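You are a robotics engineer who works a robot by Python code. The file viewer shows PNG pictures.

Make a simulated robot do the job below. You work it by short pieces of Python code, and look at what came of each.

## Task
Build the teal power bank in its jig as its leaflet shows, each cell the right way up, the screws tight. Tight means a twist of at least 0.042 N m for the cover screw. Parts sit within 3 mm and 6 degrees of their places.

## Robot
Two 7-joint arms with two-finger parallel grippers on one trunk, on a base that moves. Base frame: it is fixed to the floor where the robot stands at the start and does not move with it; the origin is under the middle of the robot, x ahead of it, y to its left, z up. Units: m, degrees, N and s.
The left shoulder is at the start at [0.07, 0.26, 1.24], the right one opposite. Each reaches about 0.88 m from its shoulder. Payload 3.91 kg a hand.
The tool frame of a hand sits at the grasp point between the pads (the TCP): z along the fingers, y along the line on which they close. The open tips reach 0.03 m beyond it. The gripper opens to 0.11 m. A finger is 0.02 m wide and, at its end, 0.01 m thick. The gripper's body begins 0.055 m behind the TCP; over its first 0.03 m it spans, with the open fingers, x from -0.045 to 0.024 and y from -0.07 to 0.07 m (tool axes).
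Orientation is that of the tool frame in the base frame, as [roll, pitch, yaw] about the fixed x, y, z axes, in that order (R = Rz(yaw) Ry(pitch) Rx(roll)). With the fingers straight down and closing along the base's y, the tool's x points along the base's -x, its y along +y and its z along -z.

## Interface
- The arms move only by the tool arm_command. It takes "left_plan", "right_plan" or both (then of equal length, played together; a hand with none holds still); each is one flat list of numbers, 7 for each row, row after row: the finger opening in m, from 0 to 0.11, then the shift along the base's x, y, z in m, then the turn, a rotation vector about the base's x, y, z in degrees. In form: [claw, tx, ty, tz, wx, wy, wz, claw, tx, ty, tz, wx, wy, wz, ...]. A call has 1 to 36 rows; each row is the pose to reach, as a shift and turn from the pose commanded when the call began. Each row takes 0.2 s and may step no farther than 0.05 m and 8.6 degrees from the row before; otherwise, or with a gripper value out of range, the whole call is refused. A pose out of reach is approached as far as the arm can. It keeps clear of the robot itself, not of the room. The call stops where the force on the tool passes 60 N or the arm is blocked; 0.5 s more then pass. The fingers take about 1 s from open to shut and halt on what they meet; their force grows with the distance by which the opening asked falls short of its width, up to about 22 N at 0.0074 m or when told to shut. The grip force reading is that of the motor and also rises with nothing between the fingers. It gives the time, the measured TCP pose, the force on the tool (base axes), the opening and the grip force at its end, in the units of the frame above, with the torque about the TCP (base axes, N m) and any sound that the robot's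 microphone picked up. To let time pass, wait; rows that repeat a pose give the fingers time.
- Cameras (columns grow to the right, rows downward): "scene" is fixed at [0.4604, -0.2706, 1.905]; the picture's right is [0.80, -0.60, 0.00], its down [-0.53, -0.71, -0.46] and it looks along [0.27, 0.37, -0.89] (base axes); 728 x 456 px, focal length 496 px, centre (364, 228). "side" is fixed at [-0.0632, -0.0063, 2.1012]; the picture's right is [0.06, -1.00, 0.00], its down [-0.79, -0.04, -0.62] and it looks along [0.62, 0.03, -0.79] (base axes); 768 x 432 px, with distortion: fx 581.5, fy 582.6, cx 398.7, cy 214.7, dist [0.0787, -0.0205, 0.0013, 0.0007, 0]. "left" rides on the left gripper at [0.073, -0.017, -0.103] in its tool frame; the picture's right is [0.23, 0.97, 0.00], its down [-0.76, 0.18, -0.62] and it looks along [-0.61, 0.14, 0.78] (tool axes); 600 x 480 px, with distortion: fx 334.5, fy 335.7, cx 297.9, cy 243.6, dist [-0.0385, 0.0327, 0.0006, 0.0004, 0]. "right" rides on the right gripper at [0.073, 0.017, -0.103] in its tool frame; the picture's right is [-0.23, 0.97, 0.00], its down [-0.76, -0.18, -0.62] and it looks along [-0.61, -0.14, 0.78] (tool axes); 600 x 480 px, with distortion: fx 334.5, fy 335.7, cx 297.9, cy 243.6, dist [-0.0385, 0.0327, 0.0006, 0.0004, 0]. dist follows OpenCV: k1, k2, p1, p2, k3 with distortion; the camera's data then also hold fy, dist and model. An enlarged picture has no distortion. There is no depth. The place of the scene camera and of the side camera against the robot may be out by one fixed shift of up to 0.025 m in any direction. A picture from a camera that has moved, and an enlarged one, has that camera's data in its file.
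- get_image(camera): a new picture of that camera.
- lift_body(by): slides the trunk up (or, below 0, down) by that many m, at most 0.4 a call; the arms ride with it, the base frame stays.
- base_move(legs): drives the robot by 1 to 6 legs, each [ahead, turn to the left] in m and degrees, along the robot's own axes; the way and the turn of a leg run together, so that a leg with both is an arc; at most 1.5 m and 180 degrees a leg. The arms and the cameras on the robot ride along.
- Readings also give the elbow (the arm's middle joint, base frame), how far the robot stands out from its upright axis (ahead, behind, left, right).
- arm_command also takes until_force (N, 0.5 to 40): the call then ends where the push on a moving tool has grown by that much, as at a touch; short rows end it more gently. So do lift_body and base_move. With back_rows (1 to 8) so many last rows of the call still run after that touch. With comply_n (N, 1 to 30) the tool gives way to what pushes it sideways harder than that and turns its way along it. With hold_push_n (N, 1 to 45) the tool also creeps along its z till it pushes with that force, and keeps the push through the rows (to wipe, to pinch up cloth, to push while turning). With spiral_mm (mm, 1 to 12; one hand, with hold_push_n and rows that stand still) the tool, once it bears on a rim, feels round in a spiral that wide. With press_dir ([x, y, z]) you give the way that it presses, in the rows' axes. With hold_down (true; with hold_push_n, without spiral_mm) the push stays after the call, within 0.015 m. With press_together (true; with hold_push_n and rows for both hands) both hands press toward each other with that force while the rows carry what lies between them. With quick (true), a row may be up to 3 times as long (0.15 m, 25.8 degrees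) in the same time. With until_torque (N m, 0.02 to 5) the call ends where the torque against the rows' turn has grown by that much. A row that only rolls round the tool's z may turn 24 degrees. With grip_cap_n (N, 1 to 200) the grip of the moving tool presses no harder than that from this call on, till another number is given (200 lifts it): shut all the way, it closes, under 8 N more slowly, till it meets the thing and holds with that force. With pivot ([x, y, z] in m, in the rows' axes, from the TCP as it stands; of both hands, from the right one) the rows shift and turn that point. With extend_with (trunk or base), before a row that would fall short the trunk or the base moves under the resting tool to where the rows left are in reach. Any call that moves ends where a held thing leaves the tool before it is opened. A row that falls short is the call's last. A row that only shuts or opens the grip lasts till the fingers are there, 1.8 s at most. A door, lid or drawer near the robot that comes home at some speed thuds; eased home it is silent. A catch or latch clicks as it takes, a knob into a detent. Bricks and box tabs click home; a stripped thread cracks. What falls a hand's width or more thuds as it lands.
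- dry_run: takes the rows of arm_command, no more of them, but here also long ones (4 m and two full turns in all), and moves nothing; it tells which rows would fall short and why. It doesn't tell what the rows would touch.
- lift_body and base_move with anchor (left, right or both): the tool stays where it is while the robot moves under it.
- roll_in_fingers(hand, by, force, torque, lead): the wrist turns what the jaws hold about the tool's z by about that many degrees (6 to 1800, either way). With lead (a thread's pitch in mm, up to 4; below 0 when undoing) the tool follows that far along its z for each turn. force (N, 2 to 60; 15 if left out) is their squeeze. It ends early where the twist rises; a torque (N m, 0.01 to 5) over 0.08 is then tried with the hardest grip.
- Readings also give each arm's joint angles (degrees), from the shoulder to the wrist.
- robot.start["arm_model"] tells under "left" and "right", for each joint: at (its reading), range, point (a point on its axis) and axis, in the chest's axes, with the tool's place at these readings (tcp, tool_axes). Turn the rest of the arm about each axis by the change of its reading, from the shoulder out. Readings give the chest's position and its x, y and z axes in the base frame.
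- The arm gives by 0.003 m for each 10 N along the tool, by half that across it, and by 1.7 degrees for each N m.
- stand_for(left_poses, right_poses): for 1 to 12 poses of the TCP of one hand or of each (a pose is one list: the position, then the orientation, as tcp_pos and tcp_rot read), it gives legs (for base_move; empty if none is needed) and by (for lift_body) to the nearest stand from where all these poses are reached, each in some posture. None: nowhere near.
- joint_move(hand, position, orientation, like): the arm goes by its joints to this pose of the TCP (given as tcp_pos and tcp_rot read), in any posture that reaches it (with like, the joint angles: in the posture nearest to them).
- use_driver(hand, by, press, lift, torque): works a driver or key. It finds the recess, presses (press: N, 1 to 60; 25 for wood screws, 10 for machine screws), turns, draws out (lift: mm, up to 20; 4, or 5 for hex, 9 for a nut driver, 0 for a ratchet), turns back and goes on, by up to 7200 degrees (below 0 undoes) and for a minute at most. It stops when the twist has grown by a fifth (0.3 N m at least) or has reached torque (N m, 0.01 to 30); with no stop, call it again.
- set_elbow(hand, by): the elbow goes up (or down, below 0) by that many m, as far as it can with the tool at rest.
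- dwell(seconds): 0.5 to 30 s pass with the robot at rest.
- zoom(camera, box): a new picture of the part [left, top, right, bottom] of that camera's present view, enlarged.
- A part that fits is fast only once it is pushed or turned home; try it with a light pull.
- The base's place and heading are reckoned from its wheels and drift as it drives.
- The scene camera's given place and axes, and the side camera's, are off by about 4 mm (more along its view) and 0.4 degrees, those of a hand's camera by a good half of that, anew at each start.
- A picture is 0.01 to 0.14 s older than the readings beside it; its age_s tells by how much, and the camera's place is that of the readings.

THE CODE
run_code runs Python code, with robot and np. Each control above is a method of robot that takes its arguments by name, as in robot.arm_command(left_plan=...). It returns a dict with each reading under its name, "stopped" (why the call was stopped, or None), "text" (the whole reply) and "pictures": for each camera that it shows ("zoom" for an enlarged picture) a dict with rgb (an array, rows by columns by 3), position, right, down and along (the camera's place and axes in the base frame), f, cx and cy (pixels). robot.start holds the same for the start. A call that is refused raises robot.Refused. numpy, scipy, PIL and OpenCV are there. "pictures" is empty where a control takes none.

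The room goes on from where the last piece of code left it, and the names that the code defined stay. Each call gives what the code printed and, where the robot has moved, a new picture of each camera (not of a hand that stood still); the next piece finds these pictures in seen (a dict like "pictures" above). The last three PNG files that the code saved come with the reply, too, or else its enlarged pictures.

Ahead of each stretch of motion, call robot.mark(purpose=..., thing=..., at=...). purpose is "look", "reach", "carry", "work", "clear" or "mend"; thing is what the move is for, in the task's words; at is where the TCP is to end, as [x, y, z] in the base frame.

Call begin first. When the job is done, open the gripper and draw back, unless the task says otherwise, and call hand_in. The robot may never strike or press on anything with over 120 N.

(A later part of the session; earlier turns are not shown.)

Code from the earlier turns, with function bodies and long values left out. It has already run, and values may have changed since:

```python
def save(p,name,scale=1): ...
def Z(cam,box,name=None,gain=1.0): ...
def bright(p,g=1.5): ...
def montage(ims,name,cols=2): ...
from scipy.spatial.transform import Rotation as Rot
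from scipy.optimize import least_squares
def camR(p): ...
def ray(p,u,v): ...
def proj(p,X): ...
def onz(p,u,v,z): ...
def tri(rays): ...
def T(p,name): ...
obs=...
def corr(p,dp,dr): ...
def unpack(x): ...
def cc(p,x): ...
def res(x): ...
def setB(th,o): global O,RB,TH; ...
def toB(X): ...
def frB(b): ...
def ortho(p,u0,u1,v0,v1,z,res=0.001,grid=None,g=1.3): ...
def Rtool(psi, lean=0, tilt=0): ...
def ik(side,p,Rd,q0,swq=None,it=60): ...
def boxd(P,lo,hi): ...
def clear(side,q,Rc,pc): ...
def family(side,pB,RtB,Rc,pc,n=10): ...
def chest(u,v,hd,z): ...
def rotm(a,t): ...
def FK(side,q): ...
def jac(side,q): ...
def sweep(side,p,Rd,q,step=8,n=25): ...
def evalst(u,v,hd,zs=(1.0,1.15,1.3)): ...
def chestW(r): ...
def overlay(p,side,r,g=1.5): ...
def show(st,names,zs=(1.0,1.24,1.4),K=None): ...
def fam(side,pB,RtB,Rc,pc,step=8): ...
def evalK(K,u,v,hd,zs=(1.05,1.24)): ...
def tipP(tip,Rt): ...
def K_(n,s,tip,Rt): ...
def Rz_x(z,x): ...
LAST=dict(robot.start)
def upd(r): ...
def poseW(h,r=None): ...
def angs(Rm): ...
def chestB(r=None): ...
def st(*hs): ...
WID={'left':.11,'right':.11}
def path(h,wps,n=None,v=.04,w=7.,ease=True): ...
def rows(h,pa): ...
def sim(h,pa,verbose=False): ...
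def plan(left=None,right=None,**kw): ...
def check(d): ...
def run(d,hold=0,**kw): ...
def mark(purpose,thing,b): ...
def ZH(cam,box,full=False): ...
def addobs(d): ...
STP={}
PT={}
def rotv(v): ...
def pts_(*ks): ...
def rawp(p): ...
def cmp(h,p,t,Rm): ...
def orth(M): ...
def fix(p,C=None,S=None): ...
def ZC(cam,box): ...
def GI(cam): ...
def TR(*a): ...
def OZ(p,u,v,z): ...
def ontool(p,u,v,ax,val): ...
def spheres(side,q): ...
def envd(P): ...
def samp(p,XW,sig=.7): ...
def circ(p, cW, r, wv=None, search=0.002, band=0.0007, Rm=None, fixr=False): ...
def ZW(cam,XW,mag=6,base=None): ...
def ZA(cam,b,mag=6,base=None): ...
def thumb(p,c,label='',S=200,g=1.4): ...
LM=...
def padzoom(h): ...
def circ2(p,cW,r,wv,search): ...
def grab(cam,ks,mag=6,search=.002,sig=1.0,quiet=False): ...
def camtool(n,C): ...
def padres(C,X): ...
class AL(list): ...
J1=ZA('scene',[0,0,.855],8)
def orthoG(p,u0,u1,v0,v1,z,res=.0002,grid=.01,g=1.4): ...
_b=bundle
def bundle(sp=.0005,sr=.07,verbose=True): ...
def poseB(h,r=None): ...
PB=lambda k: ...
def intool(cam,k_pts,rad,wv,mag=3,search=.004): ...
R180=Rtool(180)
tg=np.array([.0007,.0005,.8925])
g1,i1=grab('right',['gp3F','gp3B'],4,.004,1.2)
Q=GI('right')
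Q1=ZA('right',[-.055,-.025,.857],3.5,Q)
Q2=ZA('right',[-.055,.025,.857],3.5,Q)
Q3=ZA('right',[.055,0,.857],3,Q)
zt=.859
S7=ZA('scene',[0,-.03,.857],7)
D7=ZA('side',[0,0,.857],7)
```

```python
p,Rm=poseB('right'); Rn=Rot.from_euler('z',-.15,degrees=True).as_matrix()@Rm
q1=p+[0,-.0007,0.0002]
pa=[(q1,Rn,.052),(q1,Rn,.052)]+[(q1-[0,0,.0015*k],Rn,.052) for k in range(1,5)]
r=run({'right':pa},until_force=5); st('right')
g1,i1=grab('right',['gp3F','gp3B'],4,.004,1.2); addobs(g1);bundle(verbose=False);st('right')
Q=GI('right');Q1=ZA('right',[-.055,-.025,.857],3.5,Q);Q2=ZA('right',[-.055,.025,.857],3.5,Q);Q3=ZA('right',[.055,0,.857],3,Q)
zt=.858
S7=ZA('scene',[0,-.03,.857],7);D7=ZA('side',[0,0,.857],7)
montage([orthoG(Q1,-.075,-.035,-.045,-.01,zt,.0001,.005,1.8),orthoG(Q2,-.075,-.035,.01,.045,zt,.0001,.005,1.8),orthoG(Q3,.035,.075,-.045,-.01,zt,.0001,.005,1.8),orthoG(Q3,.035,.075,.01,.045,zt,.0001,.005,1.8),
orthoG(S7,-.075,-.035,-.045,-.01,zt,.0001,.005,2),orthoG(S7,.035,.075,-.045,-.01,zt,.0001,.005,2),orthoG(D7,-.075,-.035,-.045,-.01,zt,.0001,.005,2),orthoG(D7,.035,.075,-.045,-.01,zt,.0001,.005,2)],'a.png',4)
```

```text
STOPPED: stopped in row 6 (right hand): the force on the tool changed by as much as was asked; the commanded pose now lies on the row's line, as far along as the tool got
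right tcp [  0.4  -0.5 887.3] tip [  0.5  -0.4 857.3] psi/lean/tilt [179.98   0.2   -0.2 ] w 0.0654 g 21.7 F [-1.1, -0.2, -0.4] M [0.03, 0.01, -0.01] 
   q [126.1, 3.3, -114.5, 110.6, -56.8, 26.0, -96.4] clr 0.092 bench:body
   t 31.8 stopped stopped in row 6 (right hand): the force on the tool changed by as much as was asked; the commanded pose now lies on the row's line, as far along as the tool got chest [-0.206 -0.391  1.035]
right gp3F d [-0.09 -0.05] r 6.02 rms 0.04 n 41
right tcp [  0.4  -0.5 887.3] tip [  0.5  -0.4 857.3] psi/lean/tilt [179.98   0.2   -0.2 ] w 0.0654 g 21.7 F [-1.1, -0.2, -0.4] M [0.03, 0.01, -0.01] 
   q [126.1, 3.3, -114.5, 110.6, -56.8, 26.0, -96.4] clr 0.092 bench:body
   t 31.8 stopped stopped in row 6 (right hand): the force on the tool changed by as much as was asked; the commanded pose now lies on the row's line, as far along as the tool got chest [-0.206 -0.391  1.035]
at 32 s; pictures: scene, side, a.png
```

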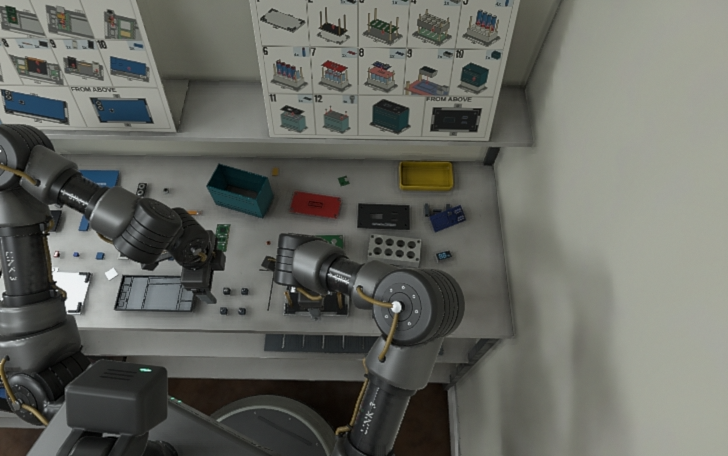

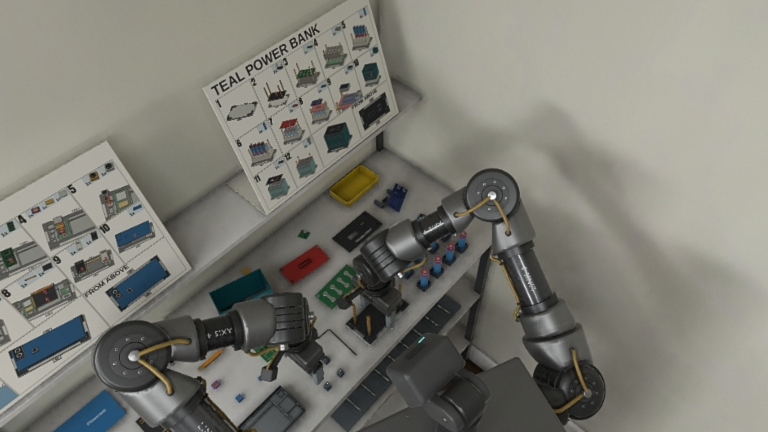

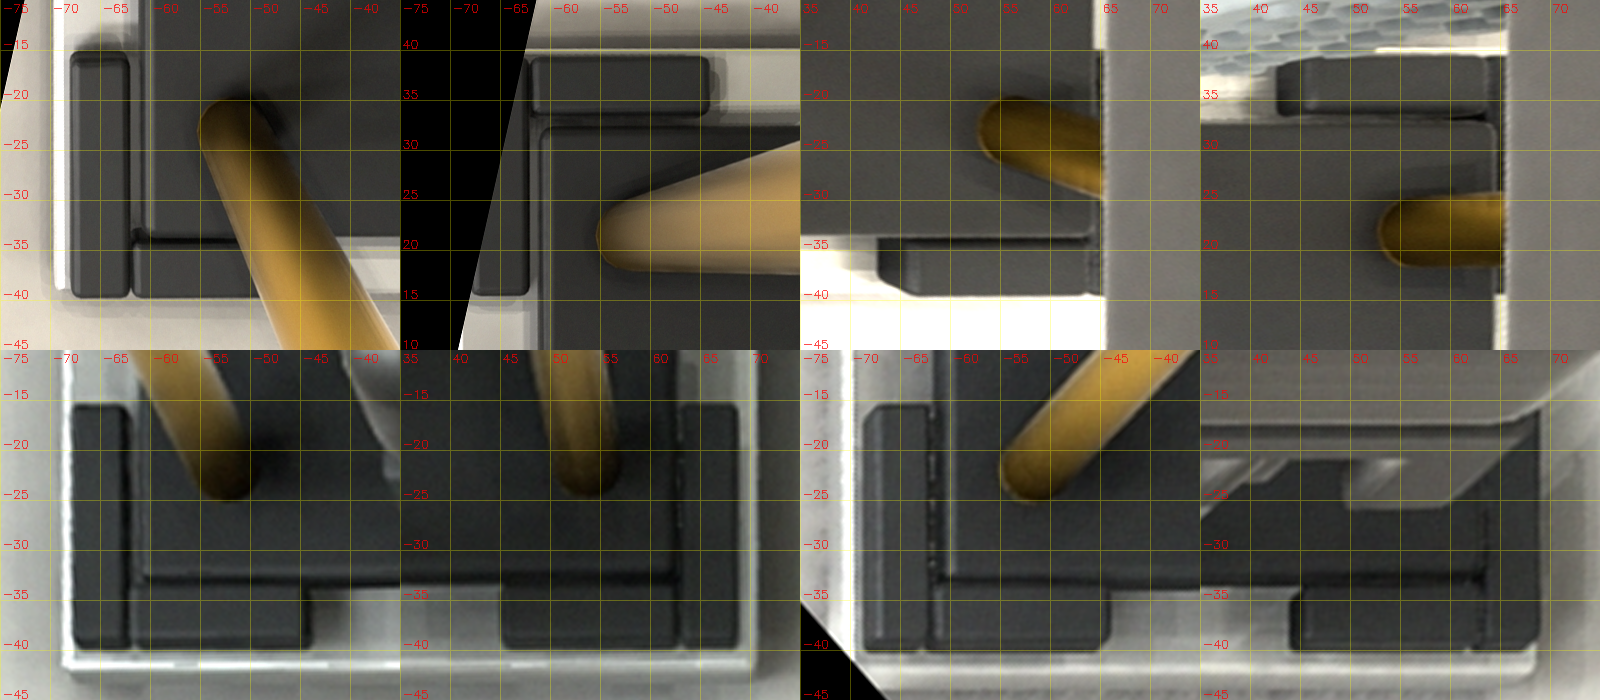

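```python
p,Rm=poseB('right')
gc=np.mean([PB(k) for k in('gp0B','gp0F','gp3B','gp3F')],0);dd=PB('gp3B')+PB('gp3F')-PB('gp0B')-PB('gp0F');gy=np.degrees(np.arctan2(dd[1],dd[0]));print(gc,gy)
mark('clear','base plate',p+[0,0,.03])
r=run({'right':[(p,Rm,.078)]*2+[(p+[0,0,.008],Rm,.078),(p+[0,0,.025],Rm,.078)]})
Rg=Rtool(180+gy)
mark('reach','green board',[gc[0],gc[1],.885])
d=plan(right=[([0,.03,.925],Rg,.074),([gc[0],gc[1]-.01,.92],Rg,.074),([gc[0],gc[1],.90],Rg,.074,.02)],v=.035);check(d)
r=run(d);st('right')
g1,i1=grab('right',['gp0F','gp0B','gp3F','gp3B'],4,.004,1.2); addobs(g1);bundle(verbose=False);st('right')
montage(i1,'a.png',4)
```

```text
[-0.0053  0.1215  0.8588] 2.668882174252709
sim right 6 rows, worst (0.058, 'shelf:j6', 5) end q [ 123.  -10. -124.   76.  -58.   41. -118.] unreached []
dry: every row is in reach
right tcp [ -4.  123.  902.5] tip [ -4.  122.9 872.5] psi/lean/tilt [-177.62    0.1     0.2 ] w 0.0744 g 0.1 F [0.2, 0.6, 0.1] M [-0.01, 0.03, -0.01] 
   q [123.3, -10.0, -124.3, 75.5, -58.0, 41.5, -118.6] clr 0.055 shelf:j6
   t 34.9 stopped None chest [-0.206 -0.391  1.035]
right gp0F d [0.48 0.12] r 6.01 rms 0.01 n 41
right gp0B d [ 0.53 -0.02] r 6.01 rms 0.02 n 44
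right gp3F d [0.91 0.15] r 6.07 rms 0.02 n 40
right gp3B d [0.89 0.18] r 6.07 rms 0.02 n 41
right tcp [ -4.3 122.8 902.1] tip [ -4.3 122.7 872.1] psi/lean/tilt [-177.63    0.08    0.2 ] w 0.0744 g 0.1 F [0.2, 0.6, 0.1] M [-0.01, 0.03, -0.01] 
   q [123.3, -10.0, -124.3, 75.5, -58.0, 41.5, -118.6] clr 0.055 shelf:j6
   t 34.9 stopped None chest [-0.206 -0.391  1.035]
at 35 s; pictures: scene, right, side, a.png
```

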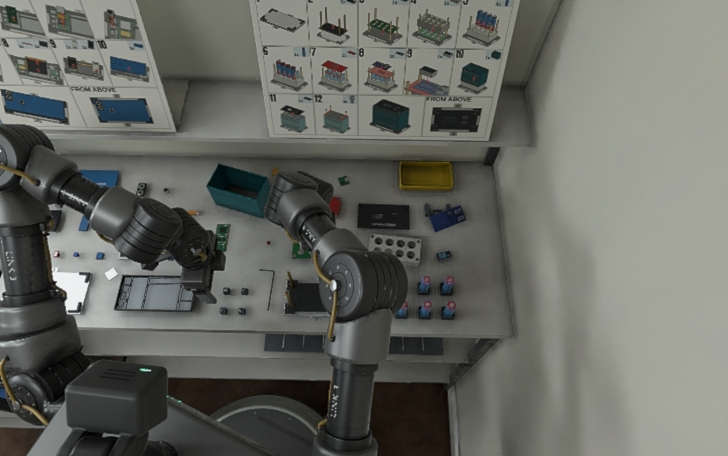

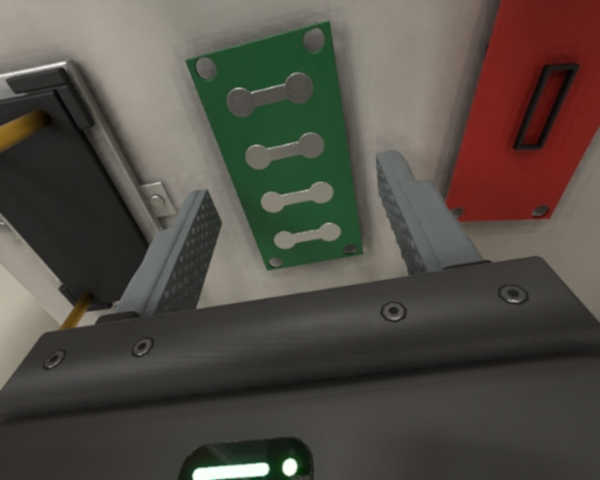

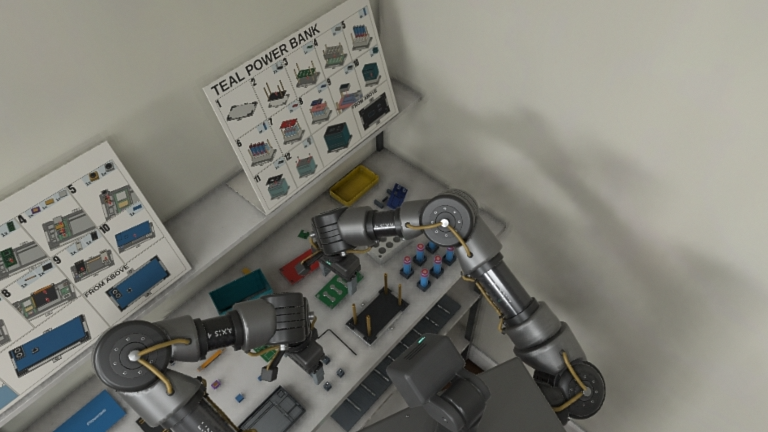

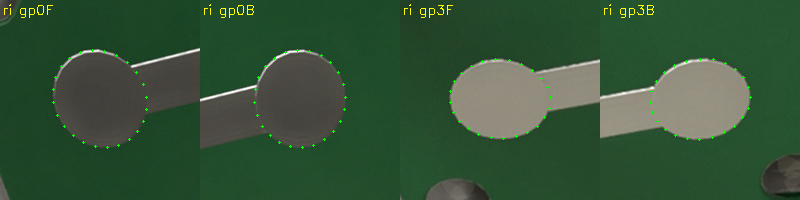

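```python
Q=GI('right');ims=[]
Rg3=Rot.from_euler('z',gy,degrees=True).as_matrix()
for su,sv in[(-1,-1),(-1,1),(1,-1),(1,1)]:
    X=frB(gc+Rg3@[su*.053,sv*.022,-.0003]);p=ZW('right',X,6,Q);c=circ2(p,X,.004,[-1,1.5,-.5],.002)
    print(np.round(Rg3.T@(toB(c['X'])-gc)*1e3,2),c['r']);ims.append(thumb(p,c,g=1.8))
Q4=ZA('right',[-.017,.238,.858],2.0,Q)
for k,(su,sv) in dict(jFL=(-1,-1),jBL=(-1,1),jFR=(1,-1),jBR=(1,1)).items():
    PT[k]=frB([.0006+su*.053,sv*.022,.946]);LM[k]=(.00175,[1,.7,0]);obs[k]=[]
gs,i2=grab('side',['jFL','jBL','jFR','jBR'],10,.002,.8);gs2,i3=grab('scene',['jFL','jBL'],10,.002,.8)
montage(ims+i2+i3,'a.png',5)
montage([orthoG(Q,-.08,.07,.08,.17,.8585,.0002,.01,1.6),orthoG(Q4,-.09,.06,.19,.28,.8585,.0002,.01,1.6)],'b.png')
gc=np.mean([PB(k) for k in('gp0B','gp0F','gp3B','gp3F')],0)
tg=np.array([gc[0],gc[1],.8585-.0035+.03])
r=run(plan(right=[(tg,Rg,.074,.008)]));st('right')
```

```text
[-53.07 -21.93  -0.3 ] 0.004074876351579946
[-53.15  21.94  -0.3 ] 0.004125618901814549
[ 52.47 -21.68  -0.3 ] 0.003706836630562488
[52.84 22.13 -0.3 ] 0.004145764939706447
side jFL d [ 0.54 -0.04] r 1.71 rms 0.03 n 48
side jBL d [ 0.5  -0.11] r 1.70 rms 0.03 n 48
side jFR d [ 0.49 -0.06] r 1.70 rms 0.05 n 48
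side jBR d [ 0.42 -0.06] r 1.70 rms 0.04 n 48
scene jFL d [ 0.13 -0.04] r 1.74 rms 0.03 n 48
scene jBL d [ 0.1  -0.01] r 1.74 rms 0.03 n 48
right tcp [ -5.5 121.7 883.2] tip [ -5.5 121.7 853.2] psi/lean/tilt [-177.12    0.1     0.  ] w 0.0744 g 0.1 F [-0.6, 0.8, -0.8] M [0.01, 0.0, 0.01] 
   q [121.6, -9.8, -124.3, 76.9, -57.1, 38.9, -117.9] clr 0.062 shelf:j6
   t 35.9 stopped None chest [-0.206 -0.391  1.035]
at 36 s; pictures: scene, right, side, a.png, b.png
```

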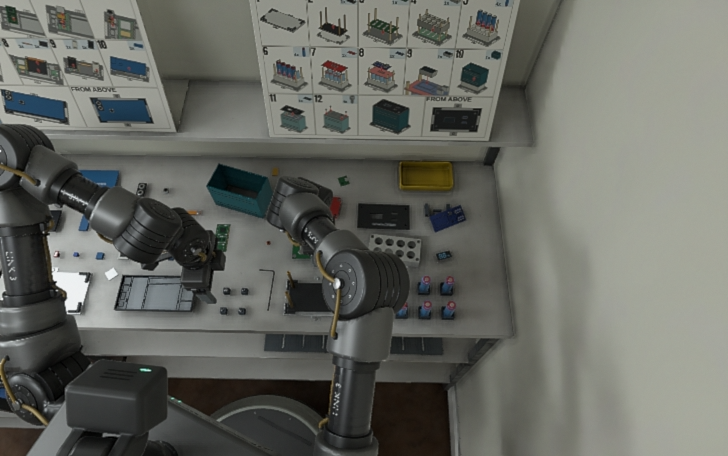

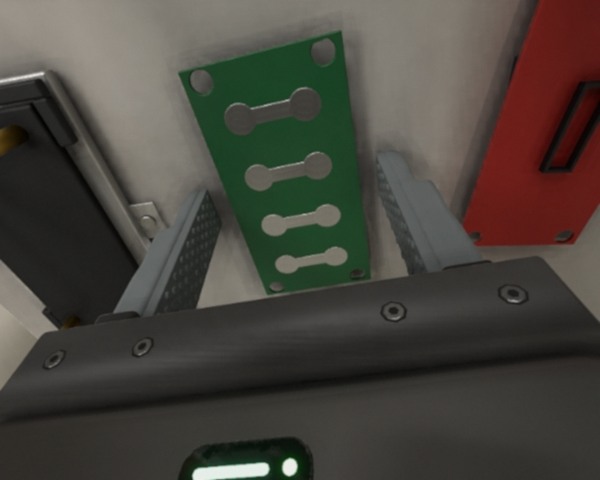

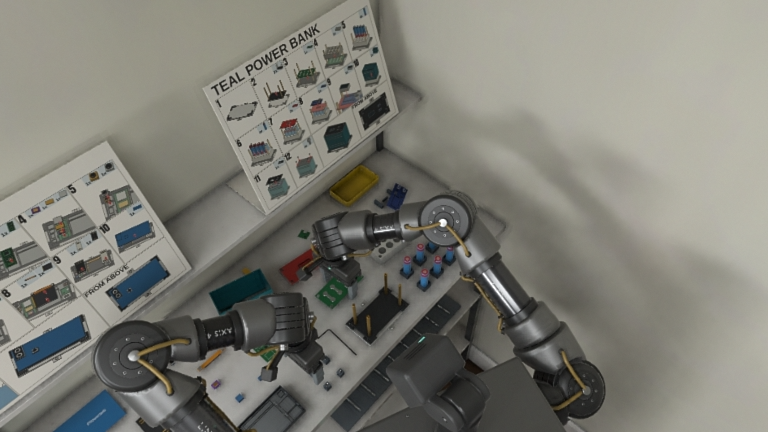

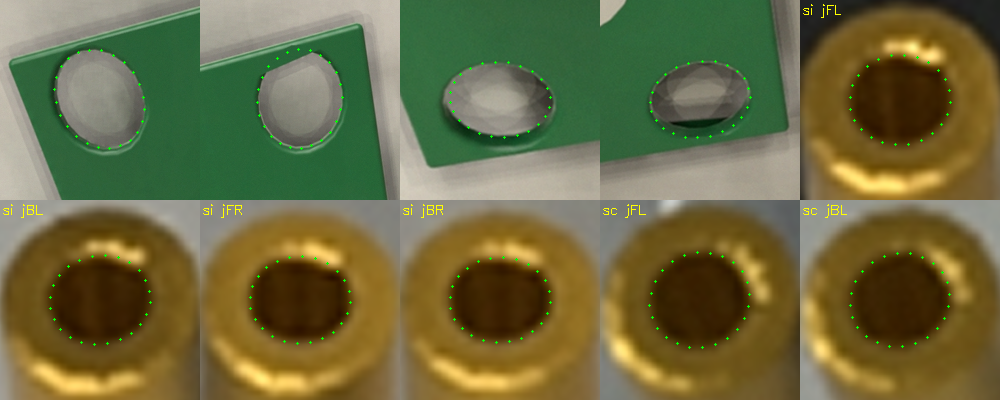

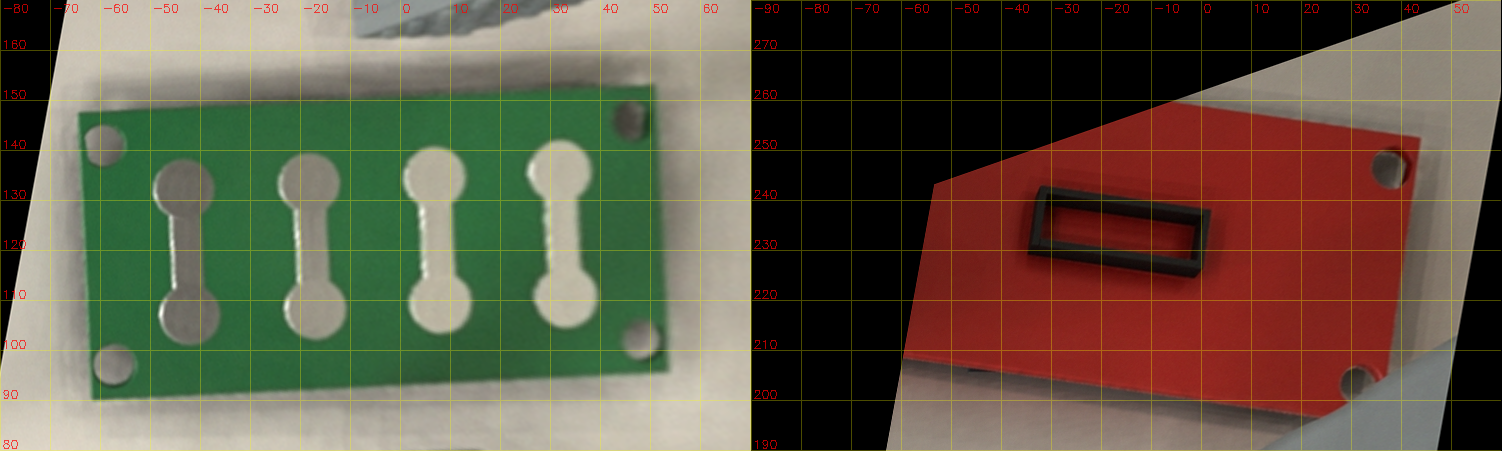

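```python
addobs(gs);addobs(gs2)
for k in('jFR','jBR'): PT[k]=onz(fix(obs[k][0][0]),*obs[k][0][1:],.9468)
bundle(verbose=False);pts_('jFL','jBL','jFR','jBR')
p,Rm=poseB('right');p=p+[0,0,.001]
r=run({'right':[(p,Rm,.062),(p,Rm,.045)]},hold=2);st('right')
def fitpart(cam,model,T0,mag=4,search=.002,tiltsig=None,show=True):
    # model: list of (xyz, r, wv); T0=(R,t) part pose in the base frame; returns refined pose
    b=GI(cam);Rm,t=T0;ob=[];ims=[]
    for x,rad,wv in model:
        X=t+Rm@np.array(x);p=ZW(cam,X,mag,b)
        if p is None: continue
        c=circ2(p,X,rad,wv,search)
        if c is None or c['rms']>.00012 or c['n']<20: continue
        ob.append((p,np.array(x),c['uv']));ims.append(thumb(p,c,g=1.7))
    def res(z):
        R2=rotv(z[3:])@Rm;r=[(proj(p,t+z[:3]+R2@x)[0]-uv)/1. for p,x,uv in ob]
        return np.concatenate(r+[z[:3]/.01,z[3:5]/np.radians(tiltsig or 3),z[5:]/.1])
    so=least_squares(res,np.zeros(6),x_scale=1e-3,loss='soft_l1',f_scale=1.5)
    if show: print('fit n',len(ob),'rms px %.2f'%np.sqrt(np.mean(so.fun[:-6]**2)))
    return (rotv(so.x[3:])@Rm,t+so.x[:3]),ims,b
GRN=[([u,v,0],.006,[-1,.5,-.5]) for u in(-.0375,-.0125,.0125,.0375) for v in(-.0125,.0125)]
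def inhand(Tp,b):
    t,Rm=b['toolc'];return Rm.T@Tp[0],Rm.T@(Tp[1]-t)
def pose_str(Rm,t): return str(np.round(t*1e3,2))+' rpy '+str(np.round(Rot.from_matrix(Rm).as_euler('xyz',degrees=True),2))
Tg,ims,b=fitpart('right',GRN,(RB@Rg3,frB(gc)));HG=inhand(Tg,b);print(pose_str(*HG))
def toolfor(H,RpB,tpB):
    Rt=RpB@H[0].T;return np.array(tpB)-Rt@H[1],Rt
JC=np.array([.0007,0,.9468])
mark('carry','green board',toolfor(HG,np.eye(3),[JC[0],JC[1],.863])[0])
tp,Rt=toolfor(HG,np.eye(3),[JC[0],JC[1],JC[2]+.008]);print(tp,angs(Rt))
p,Rm=poseB('right')
d=plan(right=[(p+[0,0,.02],Rm,None,.015),([p[0],p[1]-.015,tp[2]+.008],Rm),([tp[0],.02,tp[2]+.012],Rt),(tp,Rt,None,.012)],v=.035);check(d)
r=run(d);st('right')
```

```text
jFL [-52.1 -22.3 946.8]; jBL [-52.1  21.6 946.7]; jFR [ 53.7 -22.4 946.8]; jBR [ 53.7  21.6 946.8]; 
right tcp [ -5.9 122.1 884.1] tip [ -5.8 122.1 854.1] psi/lean/tilt [-177.12    0.1     0.  ] w 0.0572 g 22.0 F [0.1, -0.4, -0.3] M [0.01, -0.02, 0.0] 
   q [121.6, -9.8, -124.3, 76.8, -57.2, 39.0, -117.9] clr 0.061 shelf:j6
   t 37.0 stopped None chest [-0.206 -0.391  1.035]
fit n 8 rms px 0.09
[-0.39 -0.05 24.93] rpy [ 179.16    0.01 -179.88]
[ 0.0003 -0.0003  0.9797] [-179.8766   -0.0041   -0.8353]
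sim right 10 rows, worst (0.057, 'shelf:j6', 1) end q [ 135.    5. -109.  106.  -63.   38. -101.] unreached []
dry: every row is in reach
right tcp [  0.3   0.6 979.9] tip [  0.2   1.1 949.9] psi/lean/tilt [-179.92   -0.2    -0.9 ] w 0.0572 g 22.2 F [0.6, 0.0, -0.1] M [-0.02, -0.02, 0.0] 
   q [134.7, 5.4, -109.4, 105.9, -62.1, 37.9, -101.0] clr 0.170 shelf:body
   t 39.4 stopped None chest [-0.206 -0.391  1.035]
at 39 s; pictures: scene, right, side, 279_zoom.png, 280_zoom.png, 281_zoom.png
```

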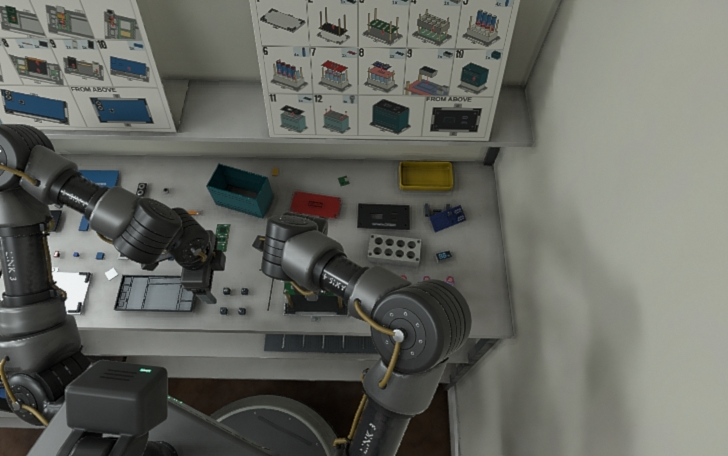

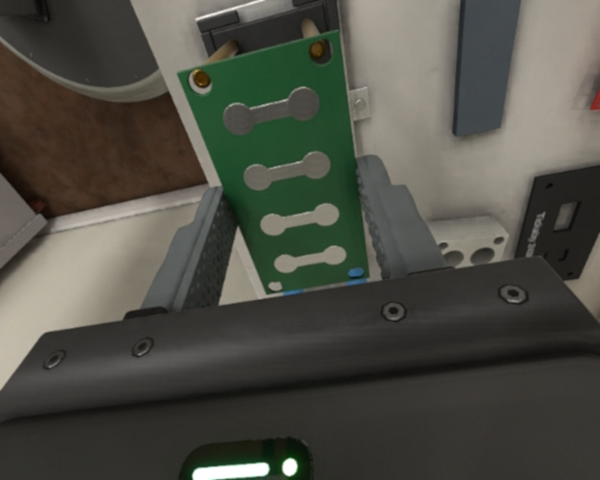

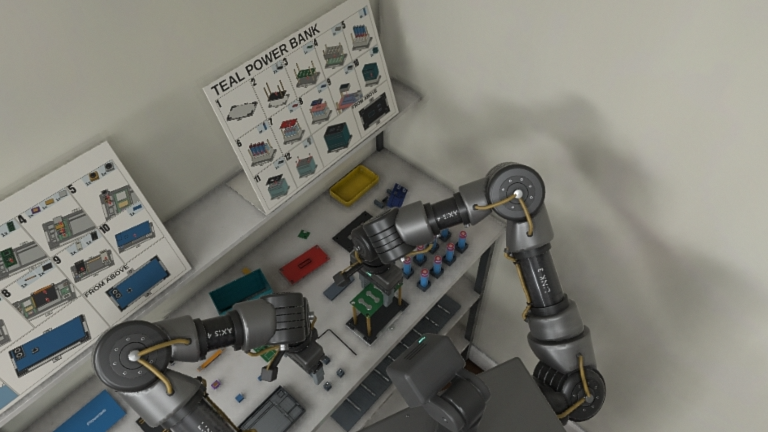

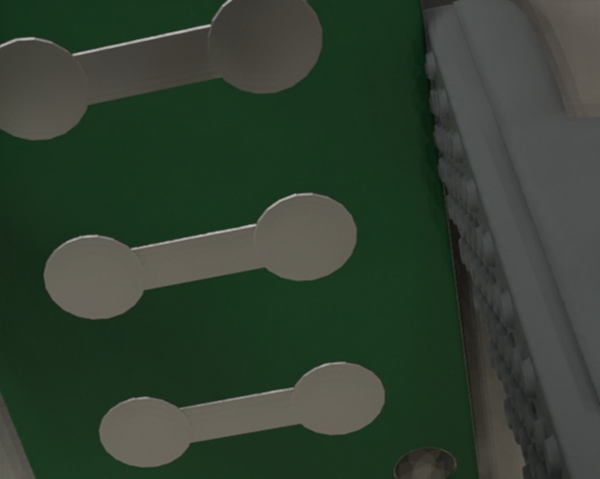

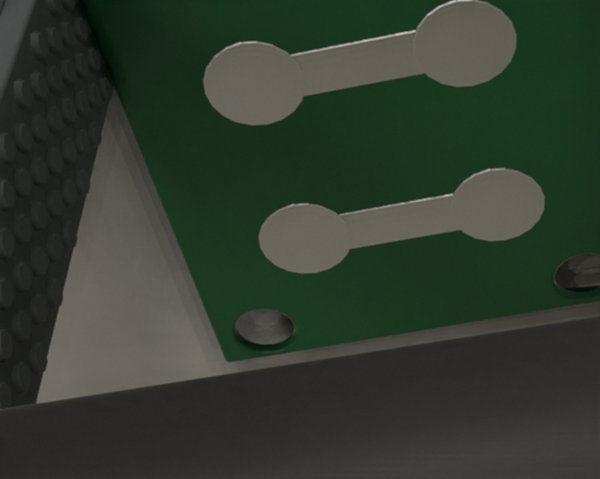

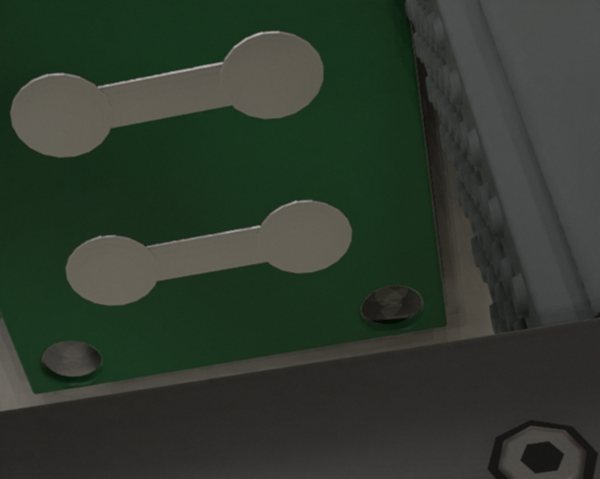

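```python
g1,i1=grab('right',['jFL','jBL'],6,.002,1.5); addobs(g1);bundle(verbose=False);st('right');pts_('jFL','jBL','jFR','jBR')
def held(h,H):
    p,Rm=poseB(h);return RB@Rm@H[0],frB(p+Rm@H[1])
Tg,ims,b=fitpart('right',GRN,held('right',HG));HG=inhand(Tg,b);print(pose_str(*HG));print('board',pose_str(RB.T@Tg[0],toB(Tg[1])))
montage(i1+[bright(ZA('side',[0,0,.95],10),1.5)],'a.png',3)
```

```text
right jFL d [-0.54 -1.36] r 2.02 rms 0.10 n 25
right jBL d [-2.86  0.35] r 1.63 rms 0.11 n 25
right tcp [  1.4   0.9 979.9] tip [  1.3   1.4 949.9] psi/lean/tilt [179.98  -0.18  -0.92] w 0.0572 g 22.2 F [0.6, 0.0, -0.1] M [-0.02, -0.02, 0.0] 
   q [134.7, 5.4, -109.4, 105.9, -62.1, 37.9, -101.0] clr 0.170 shelf:body
   t 39.4 stopped None chest [-0.206 -0.391  1.035]
jFL [-51.9 -22.8 948. ]; jBL [-53.   22.4 944.6]; jFR [ 53.7 -22.4 946.8]; jBR [ 53.7  21.6 946.8]; 
fit n 8 rms px 0.07
[-0.45 -0.05 25.03] rpy [ 179.24    0.04 -179.87]
board [  1.8    1.25 954.85] rpy [ 0.17  0.17 -0.17]
at 39 s; pictures: none, as the robot has not moved
```

```python
for k in g1: obs[k]=[o for o in obs[k] if o[0] is not g1[k][0][0]]
STP.pop(('right',1,LAST['time']),None)
bundle(verbose=False);pts_('jFL','jBL')
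Q=GI('right');Pa=ZW('right',PT['jFL'],10,Q);Pb=ZW('right',PT['jBL'],10,Q)
montage([orthoG(Pa,-.060,-.044,-.030,-.014,.9468,.00004,.002,1.8),orthoG(Pb,-.060,-.044,.014,.030,.9468,.00004,.002,1.8),bright(ZA('side',[0,0,.95],9),1.5)],'a.png',3)
```

```text
jFL [-52.1 -22.3 946.8]; jBL [-52.1  21.6 946.7];
at 39 s; pictures: none, as the robot has not moved
```

View /workdir/runs/start0/a.png

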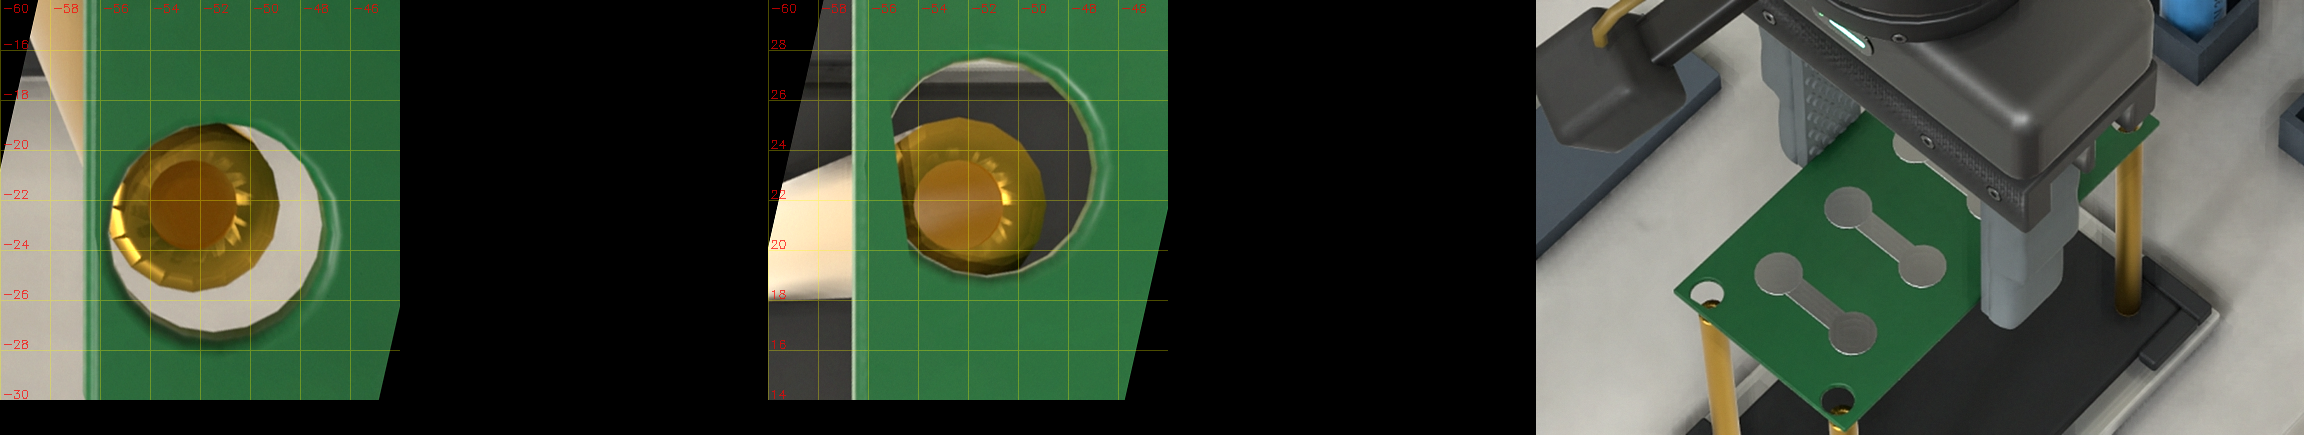

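```python
def manual(k,p,u,v,z,sig=2.):
    uv=proj(fix(p),frB([u*1e-3,v*1e-3,z]))[0];p['sig']=sig;obs[k].append((p,*uv))
manual('jFL',Pa,-52.3,-22.17,.9468,3);manual('jBL',Pb,-52.4,21.82,.9468,3)
bundle(verbose=False);st('right');pts_('jFL','jBL','jFR','jBR')
def partB(h,H):
    p,Rm=poseB(h);return Rm@H[0],p+Rm@H[1]
print('board',pose_str(*partB('right',HG)))
JC=np.array([.00085,-.00035,.9468]);RJ=Rot.from_euler('z',-.05,degrees=True).as_matrix()
tp,Rt=toolfor(HG,RJ,[JC[0],JC[1],JC[2]+.0045]);print(tp,angs(Rt))
r=run(plan(right=[(tp,Rt,None,.002)],ease=False),hold=1);st('right')
Q=GI('right');Pa=ZW('right',PT['jFL'],10,Q);Pb=ZW('right',PT['jBL'],10,Q)
print('board',pose_str(*partB('right',HG)))
montage([orthoG(Pa,-.060,-.044,-.030,-.014,.9468,.00004,.002,1.8),orthoG(Pb,-.060,-.044,.014,.030,.9468,.00004,.002,1.8),bright(ZA('side',[0,0,.95],9),1.5)],'a.png',2)
```

```text
right tcp [  0.5   0.5 979.9] tip [  0.4   1.  949.9] psi/lean/tilt [-179.92   -0.2    -0.9 ] w 0.0572 g 22.2 F [0.6, 0.0, -0.1] M [-0.02, -0.02, 0.0] 
   q [134.7, 5.4, -109.4, 105.9, -62.1, 37.9, -101.0] clr 0.170 shelf:body
   t 39.4 stopped None chest [-0.206 -0.391  1.035]
jFL [-52.1 -22.3 946.7]; jBL [-52.2  21.7 946.6]; jFR [ 53.7 -22.4 946.8]; jBR [ 53.7  21.6 946.8]; 
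board [  0.84   0.84 954.89] rpy [ 0.14  0.16 -0.05]
[ 0.0004 -0.0006  0.9763] [-179.9167   -0.0373   -0.7554]
right tcp [  2.   0. 977.] tip [  1.9   0.5 947. ] psi/lean/tilt [-179.92   -0.2    -0.9 ] w 0.0572 g 22.1 F [0.4, -0.4, 0.0] M [0.0, 0.0, 0.02] 
   q [134.3, 5.5, -109.4, 106.4, -62.0, 37.4, -100.7] clr 0.172 shelf:body
   t 40.2 stopped None chest [-0.206 -0.391  1.035]
board [  2.38   0.39 951.98] rpy [ 0.14  0.16 -0.05]
at 40 s; pictures: scene, right, side, a.png
```

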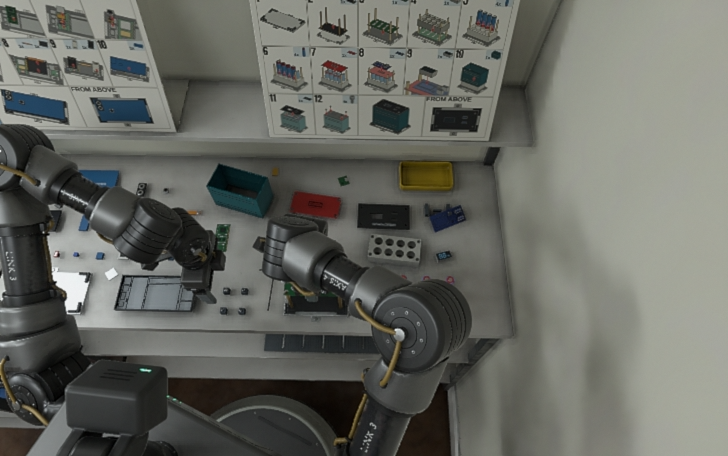

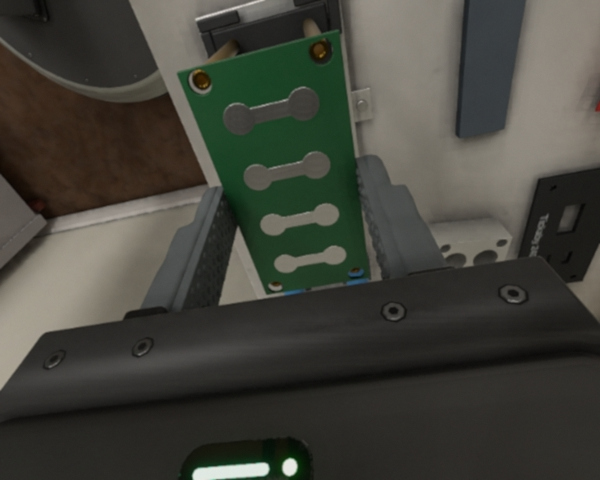

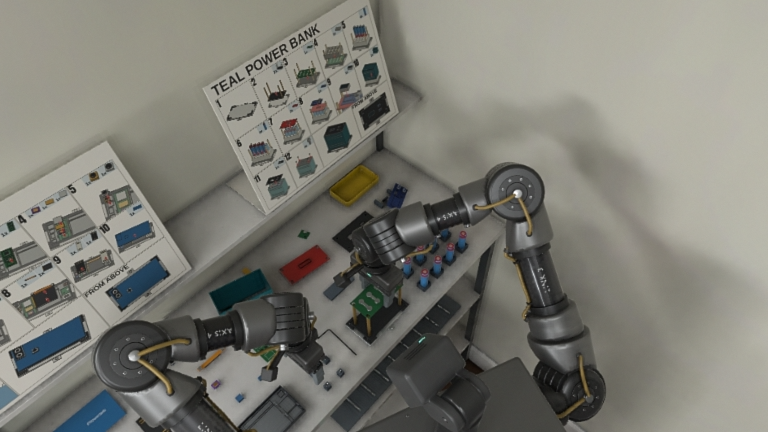

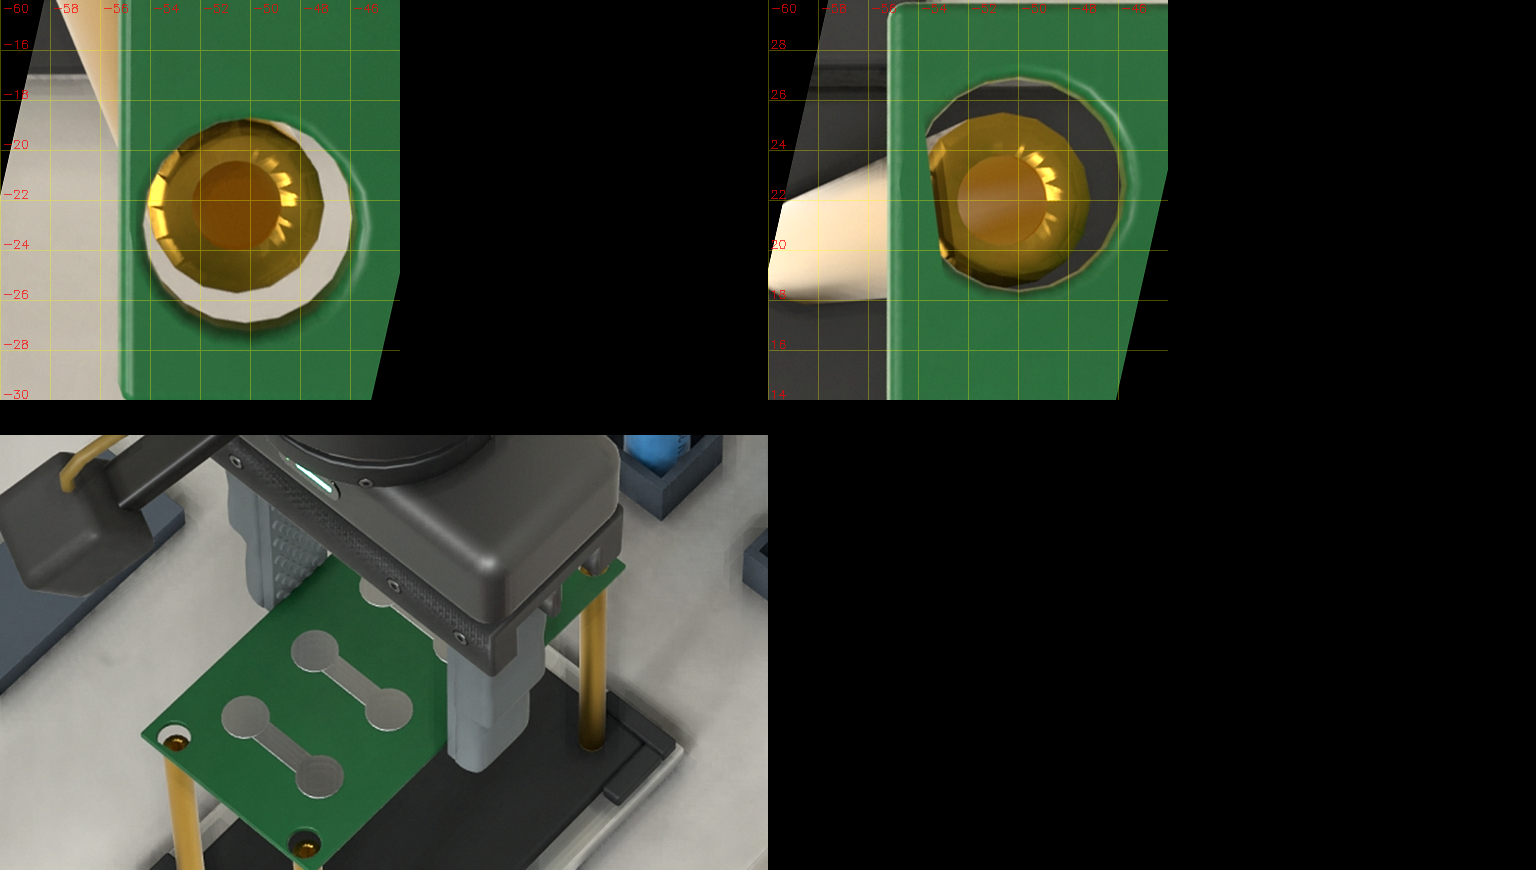

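```python
manual('jFL',Pa,-50.55,-22.2,.9468,3);manual('jBL',Pb,-50.65,22.0,.9468,3)
def bundle(sp=.0007,sr=.07,verbose=True): _b(sp,sr,verbose)
bundle(verbose=False)
EST={}
def poseB(h,r=None):
    p,Rm=poseW(h); s=STP.get((h,1,LAST['time']))
    if s is not None: return toB(p+s[:3]),RB.T@rotv(s[3:])@Rm
    if h in EST and EST[h][0]==LAST['time']: return EST[h][1].copy(),RB.T@Rm
    return toB(p),RB.T@Rm
def run(d,hold=0,**kw):
    d={h:d[h]+[d[h][-1]]*hold for h in d}
    pre={h:(poseB(h)[0],(.0002**2 if (h,1,LAST['time']) in STP else EST[h][2] if h in EST and EST[h][0]==LAST['time'] else .0007**2)) for h in('left','right')}
    r=upd(robot.arm_command(**{h+'_plan':rows(h,d[h]) for h in d},**kw))
    for h in('left','right'):
        z=toB(poseW(h)[0]);p0,v0=pre[h]
        if h in d:
            WID[h]=d[h][-1][2];pred=d[h][-1][0].copy();dist=np.linalg.norm(pred-p0)
            rot=Rot.from_matrix(d[h][-1][1]@d[h][0][1].T).magnitude()
            v=np.full(3,v0+(.0003+.005*dist+.0008*rot)**2)
            if r['stopped'] or any(k in kw for k in('hold_push_n','comply_n')):
                u=(pred-p0)/max(dist,1e-9);pred=pred+u*((z-pred)@u)
                if any(k in kw for k in('hold_push_n','comply_n')): v=v*0+1
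        else: pred=p0;v=np.full(3,v0+.0002**2)
        K=v/(v+.0007**2)
        if np.abs(z-pred).max()>.0035: K=np.ones(3)
        EST[h]=(LAST['time'],pred+K*(z-pred),float(np.mean(np.minimum(v*(1-K),.0007**2))))
    if r['stopped']: print('STOPPED:',r['stopped'][:110])
    for l in r['text'].split('\n'):
        if any(w in l for w in('sound','heard','click','thud','crack','microphone')): print('   >>',l)
    return r
st('right');print('board',pose_str(*partB('right',HG)))
p,Rm=poseB('right');Rb,tb=partB('right',HG)
q=p+[JC[0]-tb[0],JC[1]-tb[1],0];print(q-p)
w=WID['right']
pa=[(q,Rm,w)]+[(q-[0,0,z],Rm,w) for z in(.002,.004,.006,.009)]+[(q-[0,0,z],Rm,w) for z in np.arange(.014,.082,.005)]+[(q-[0,0,z],Rm,w) for z in np.arange(.082,.094,.002)]
r=run({'right':pa},until_force=5);st('right');print('board',pose_str(*partB('right',HG)))
```

```text
right tcp [  0.8  -0.2 976.7] tip [  0.7   0.3 946.7] psi/lean/tilt [-179.92   -0.2    -0.9 ] w 0.0572 g 22.1 F [0.4, -0.4, 0.0] M [0.0, 0.0, 0.02] 
   q [134.3, 5.5, -109.4, 106.4, -62.0, 37.4, -100.7] clr 0.172 shelf:body
   t 40.2 stopped None chest [-0.206 -0.391  1.035]
board [  1.16   0.16 951.63] rpy [ 0.14  0.17 -0.05]
[-0.0003 -0.0005  0.    ]
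STOPPED: stopped in row 5 (right hand): the force on the tool changed by as much as was asked; the commanded pose now l
right tcp [  1.2  -1.5 972.9] tip [  1.2  -1.1 942.9] psi/lean/tilt [-179.92   -0.1    -0.9 ] w 0.0572 g 21.7 F [0.3, -0.1, 0.5] M [-0.05, -0.06, 0.02] 
   q [134.1, 5.6, -109.2, 106.9, -62.0, 37.0, -100.3] clr 0.175 shelf:body
   t 41.7 stopped stopped in row 5 (right hand): the force on the tool changed by as much as was asked; the commanded pose now lies on the row's line, as far along as the tool got chest [-0.206 -0.391  1.035]
board [  1.62  -1.2  947.87] rpy [ 0.14  0.06 -0.05]
at 42 s; pictures: scene, side
```

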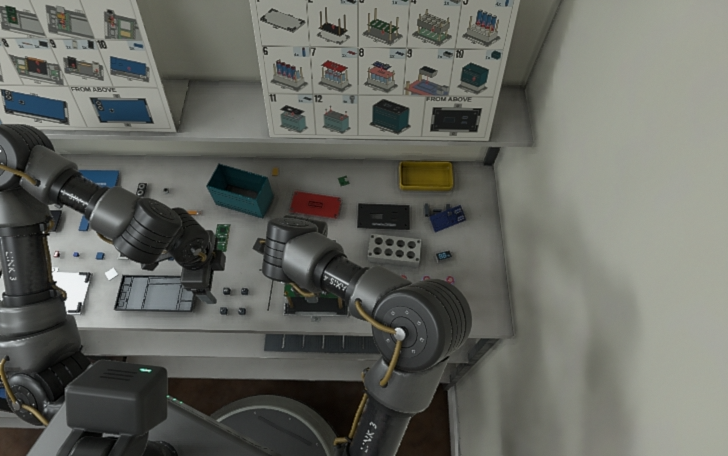

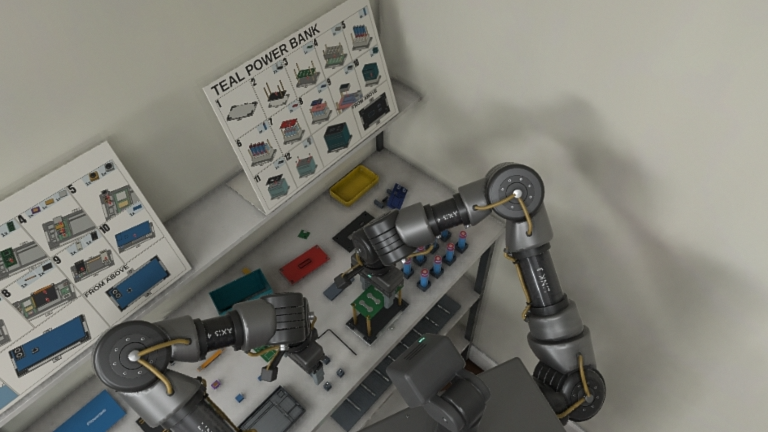

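```python
def postviews(cam='right',z=.9468,half=.008,res=.00004,g=1.8,ks=('jFL','jBL','jFR','jBR')):
    Q=GI(cam);o=[];ps=[]
    for k in ks:
        p=ZW(cam,PT[k],10,Q);c=np.round(PB(k)*500)/500;ps.append(p)
        o.append(orthoG(p,c[0]-half,c[0]+half,c[1]-half,c[1]+half,z,res,.002,g) if p is not None else np.zeros((10,10,3),np.uint8))
    return o,ps
o,ps=postviews();o2,ps2=postviews('side')
montage(o+o2,'a.png',4)
Tg,ims,b=fitpart('right',GRN,held('right',HG));H2=inhand(Tg,b);print(pose_str(*H2))
```

```text
fit n 8 rms px 0.09
[-0.34 -0.06 24.88] rpy [ 179.24    0.14 -179.9 ]
at 42 s; pictures: a.png
```

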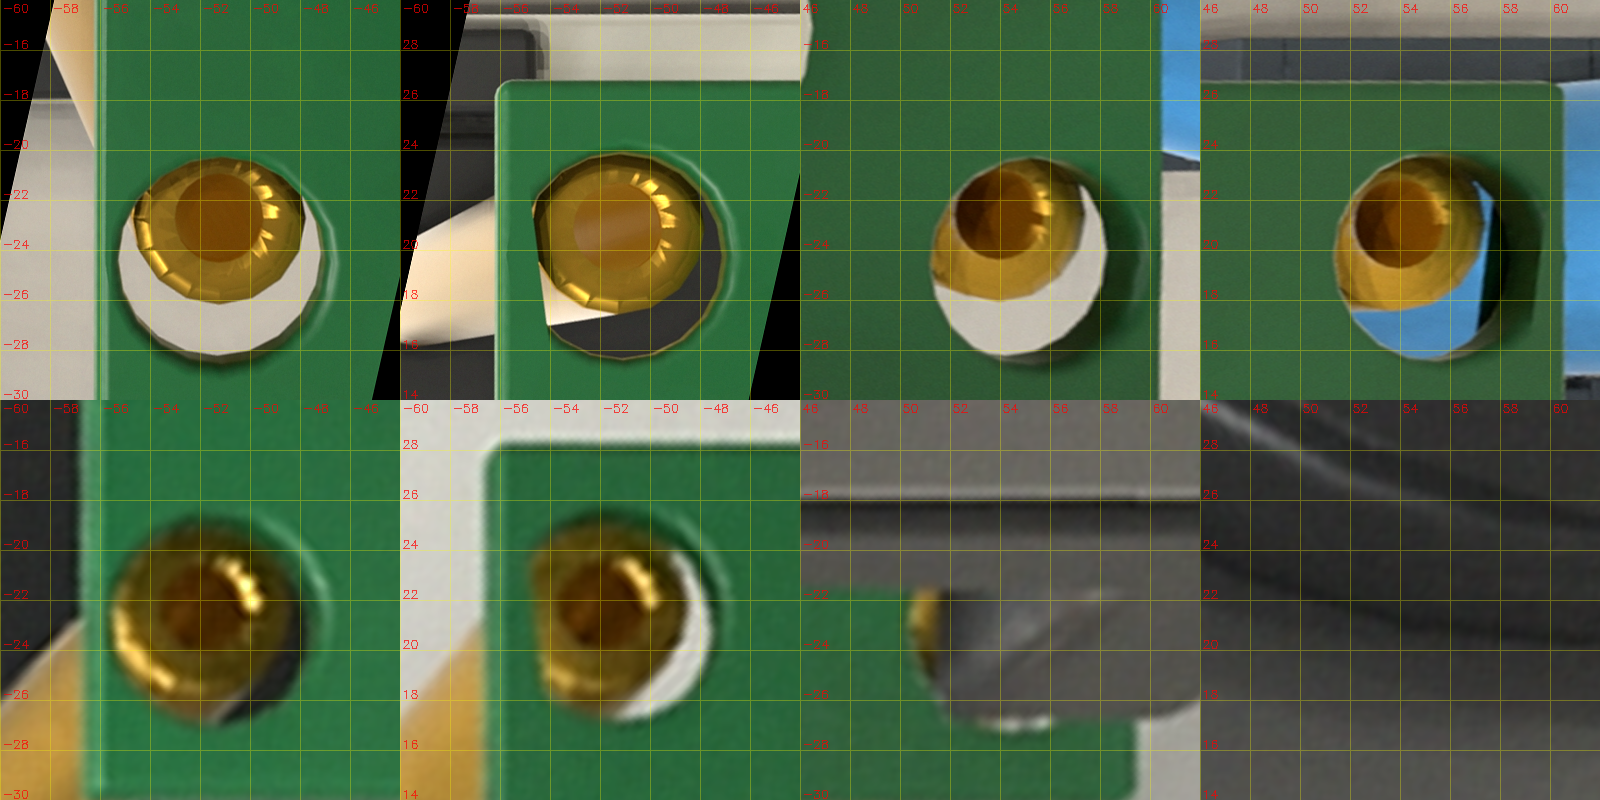

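```python
def nudge(h,dp,dyaw=0,hold=1,**kw):
    p,Rm=poseB(h);return run({h:[(p+np.array(dp)*1e-3,Rot.from_euler('z',dyaw,degrees=True).as_matrix()@Rm,WID[h])]},hold=hold,**kw)
nudge('right',[-.1,1.2,.4]);st('right')
o,ps=postviews();montage(o,'a.png',4)
```

```text
right tcp [  0.6  -0.9 973.7] tip [  0.5  -0.5 943.7] psi/lean/tilt [-179.92   -0.2    -0.9 ] w 0.0572 g 22.6 F [0.5, 0.3, 0.0] M [-0.04, 0.0, -0.04] 
   q [134.1, 5.5, -109.3, 106.6, -62.0, 37.0, -100.4] clr 0.173 shelf:body
   t 42.1 stopped None chest [-0.206 -0.391  1.035]
at 42 s; pictures: scene, side, a.png
```

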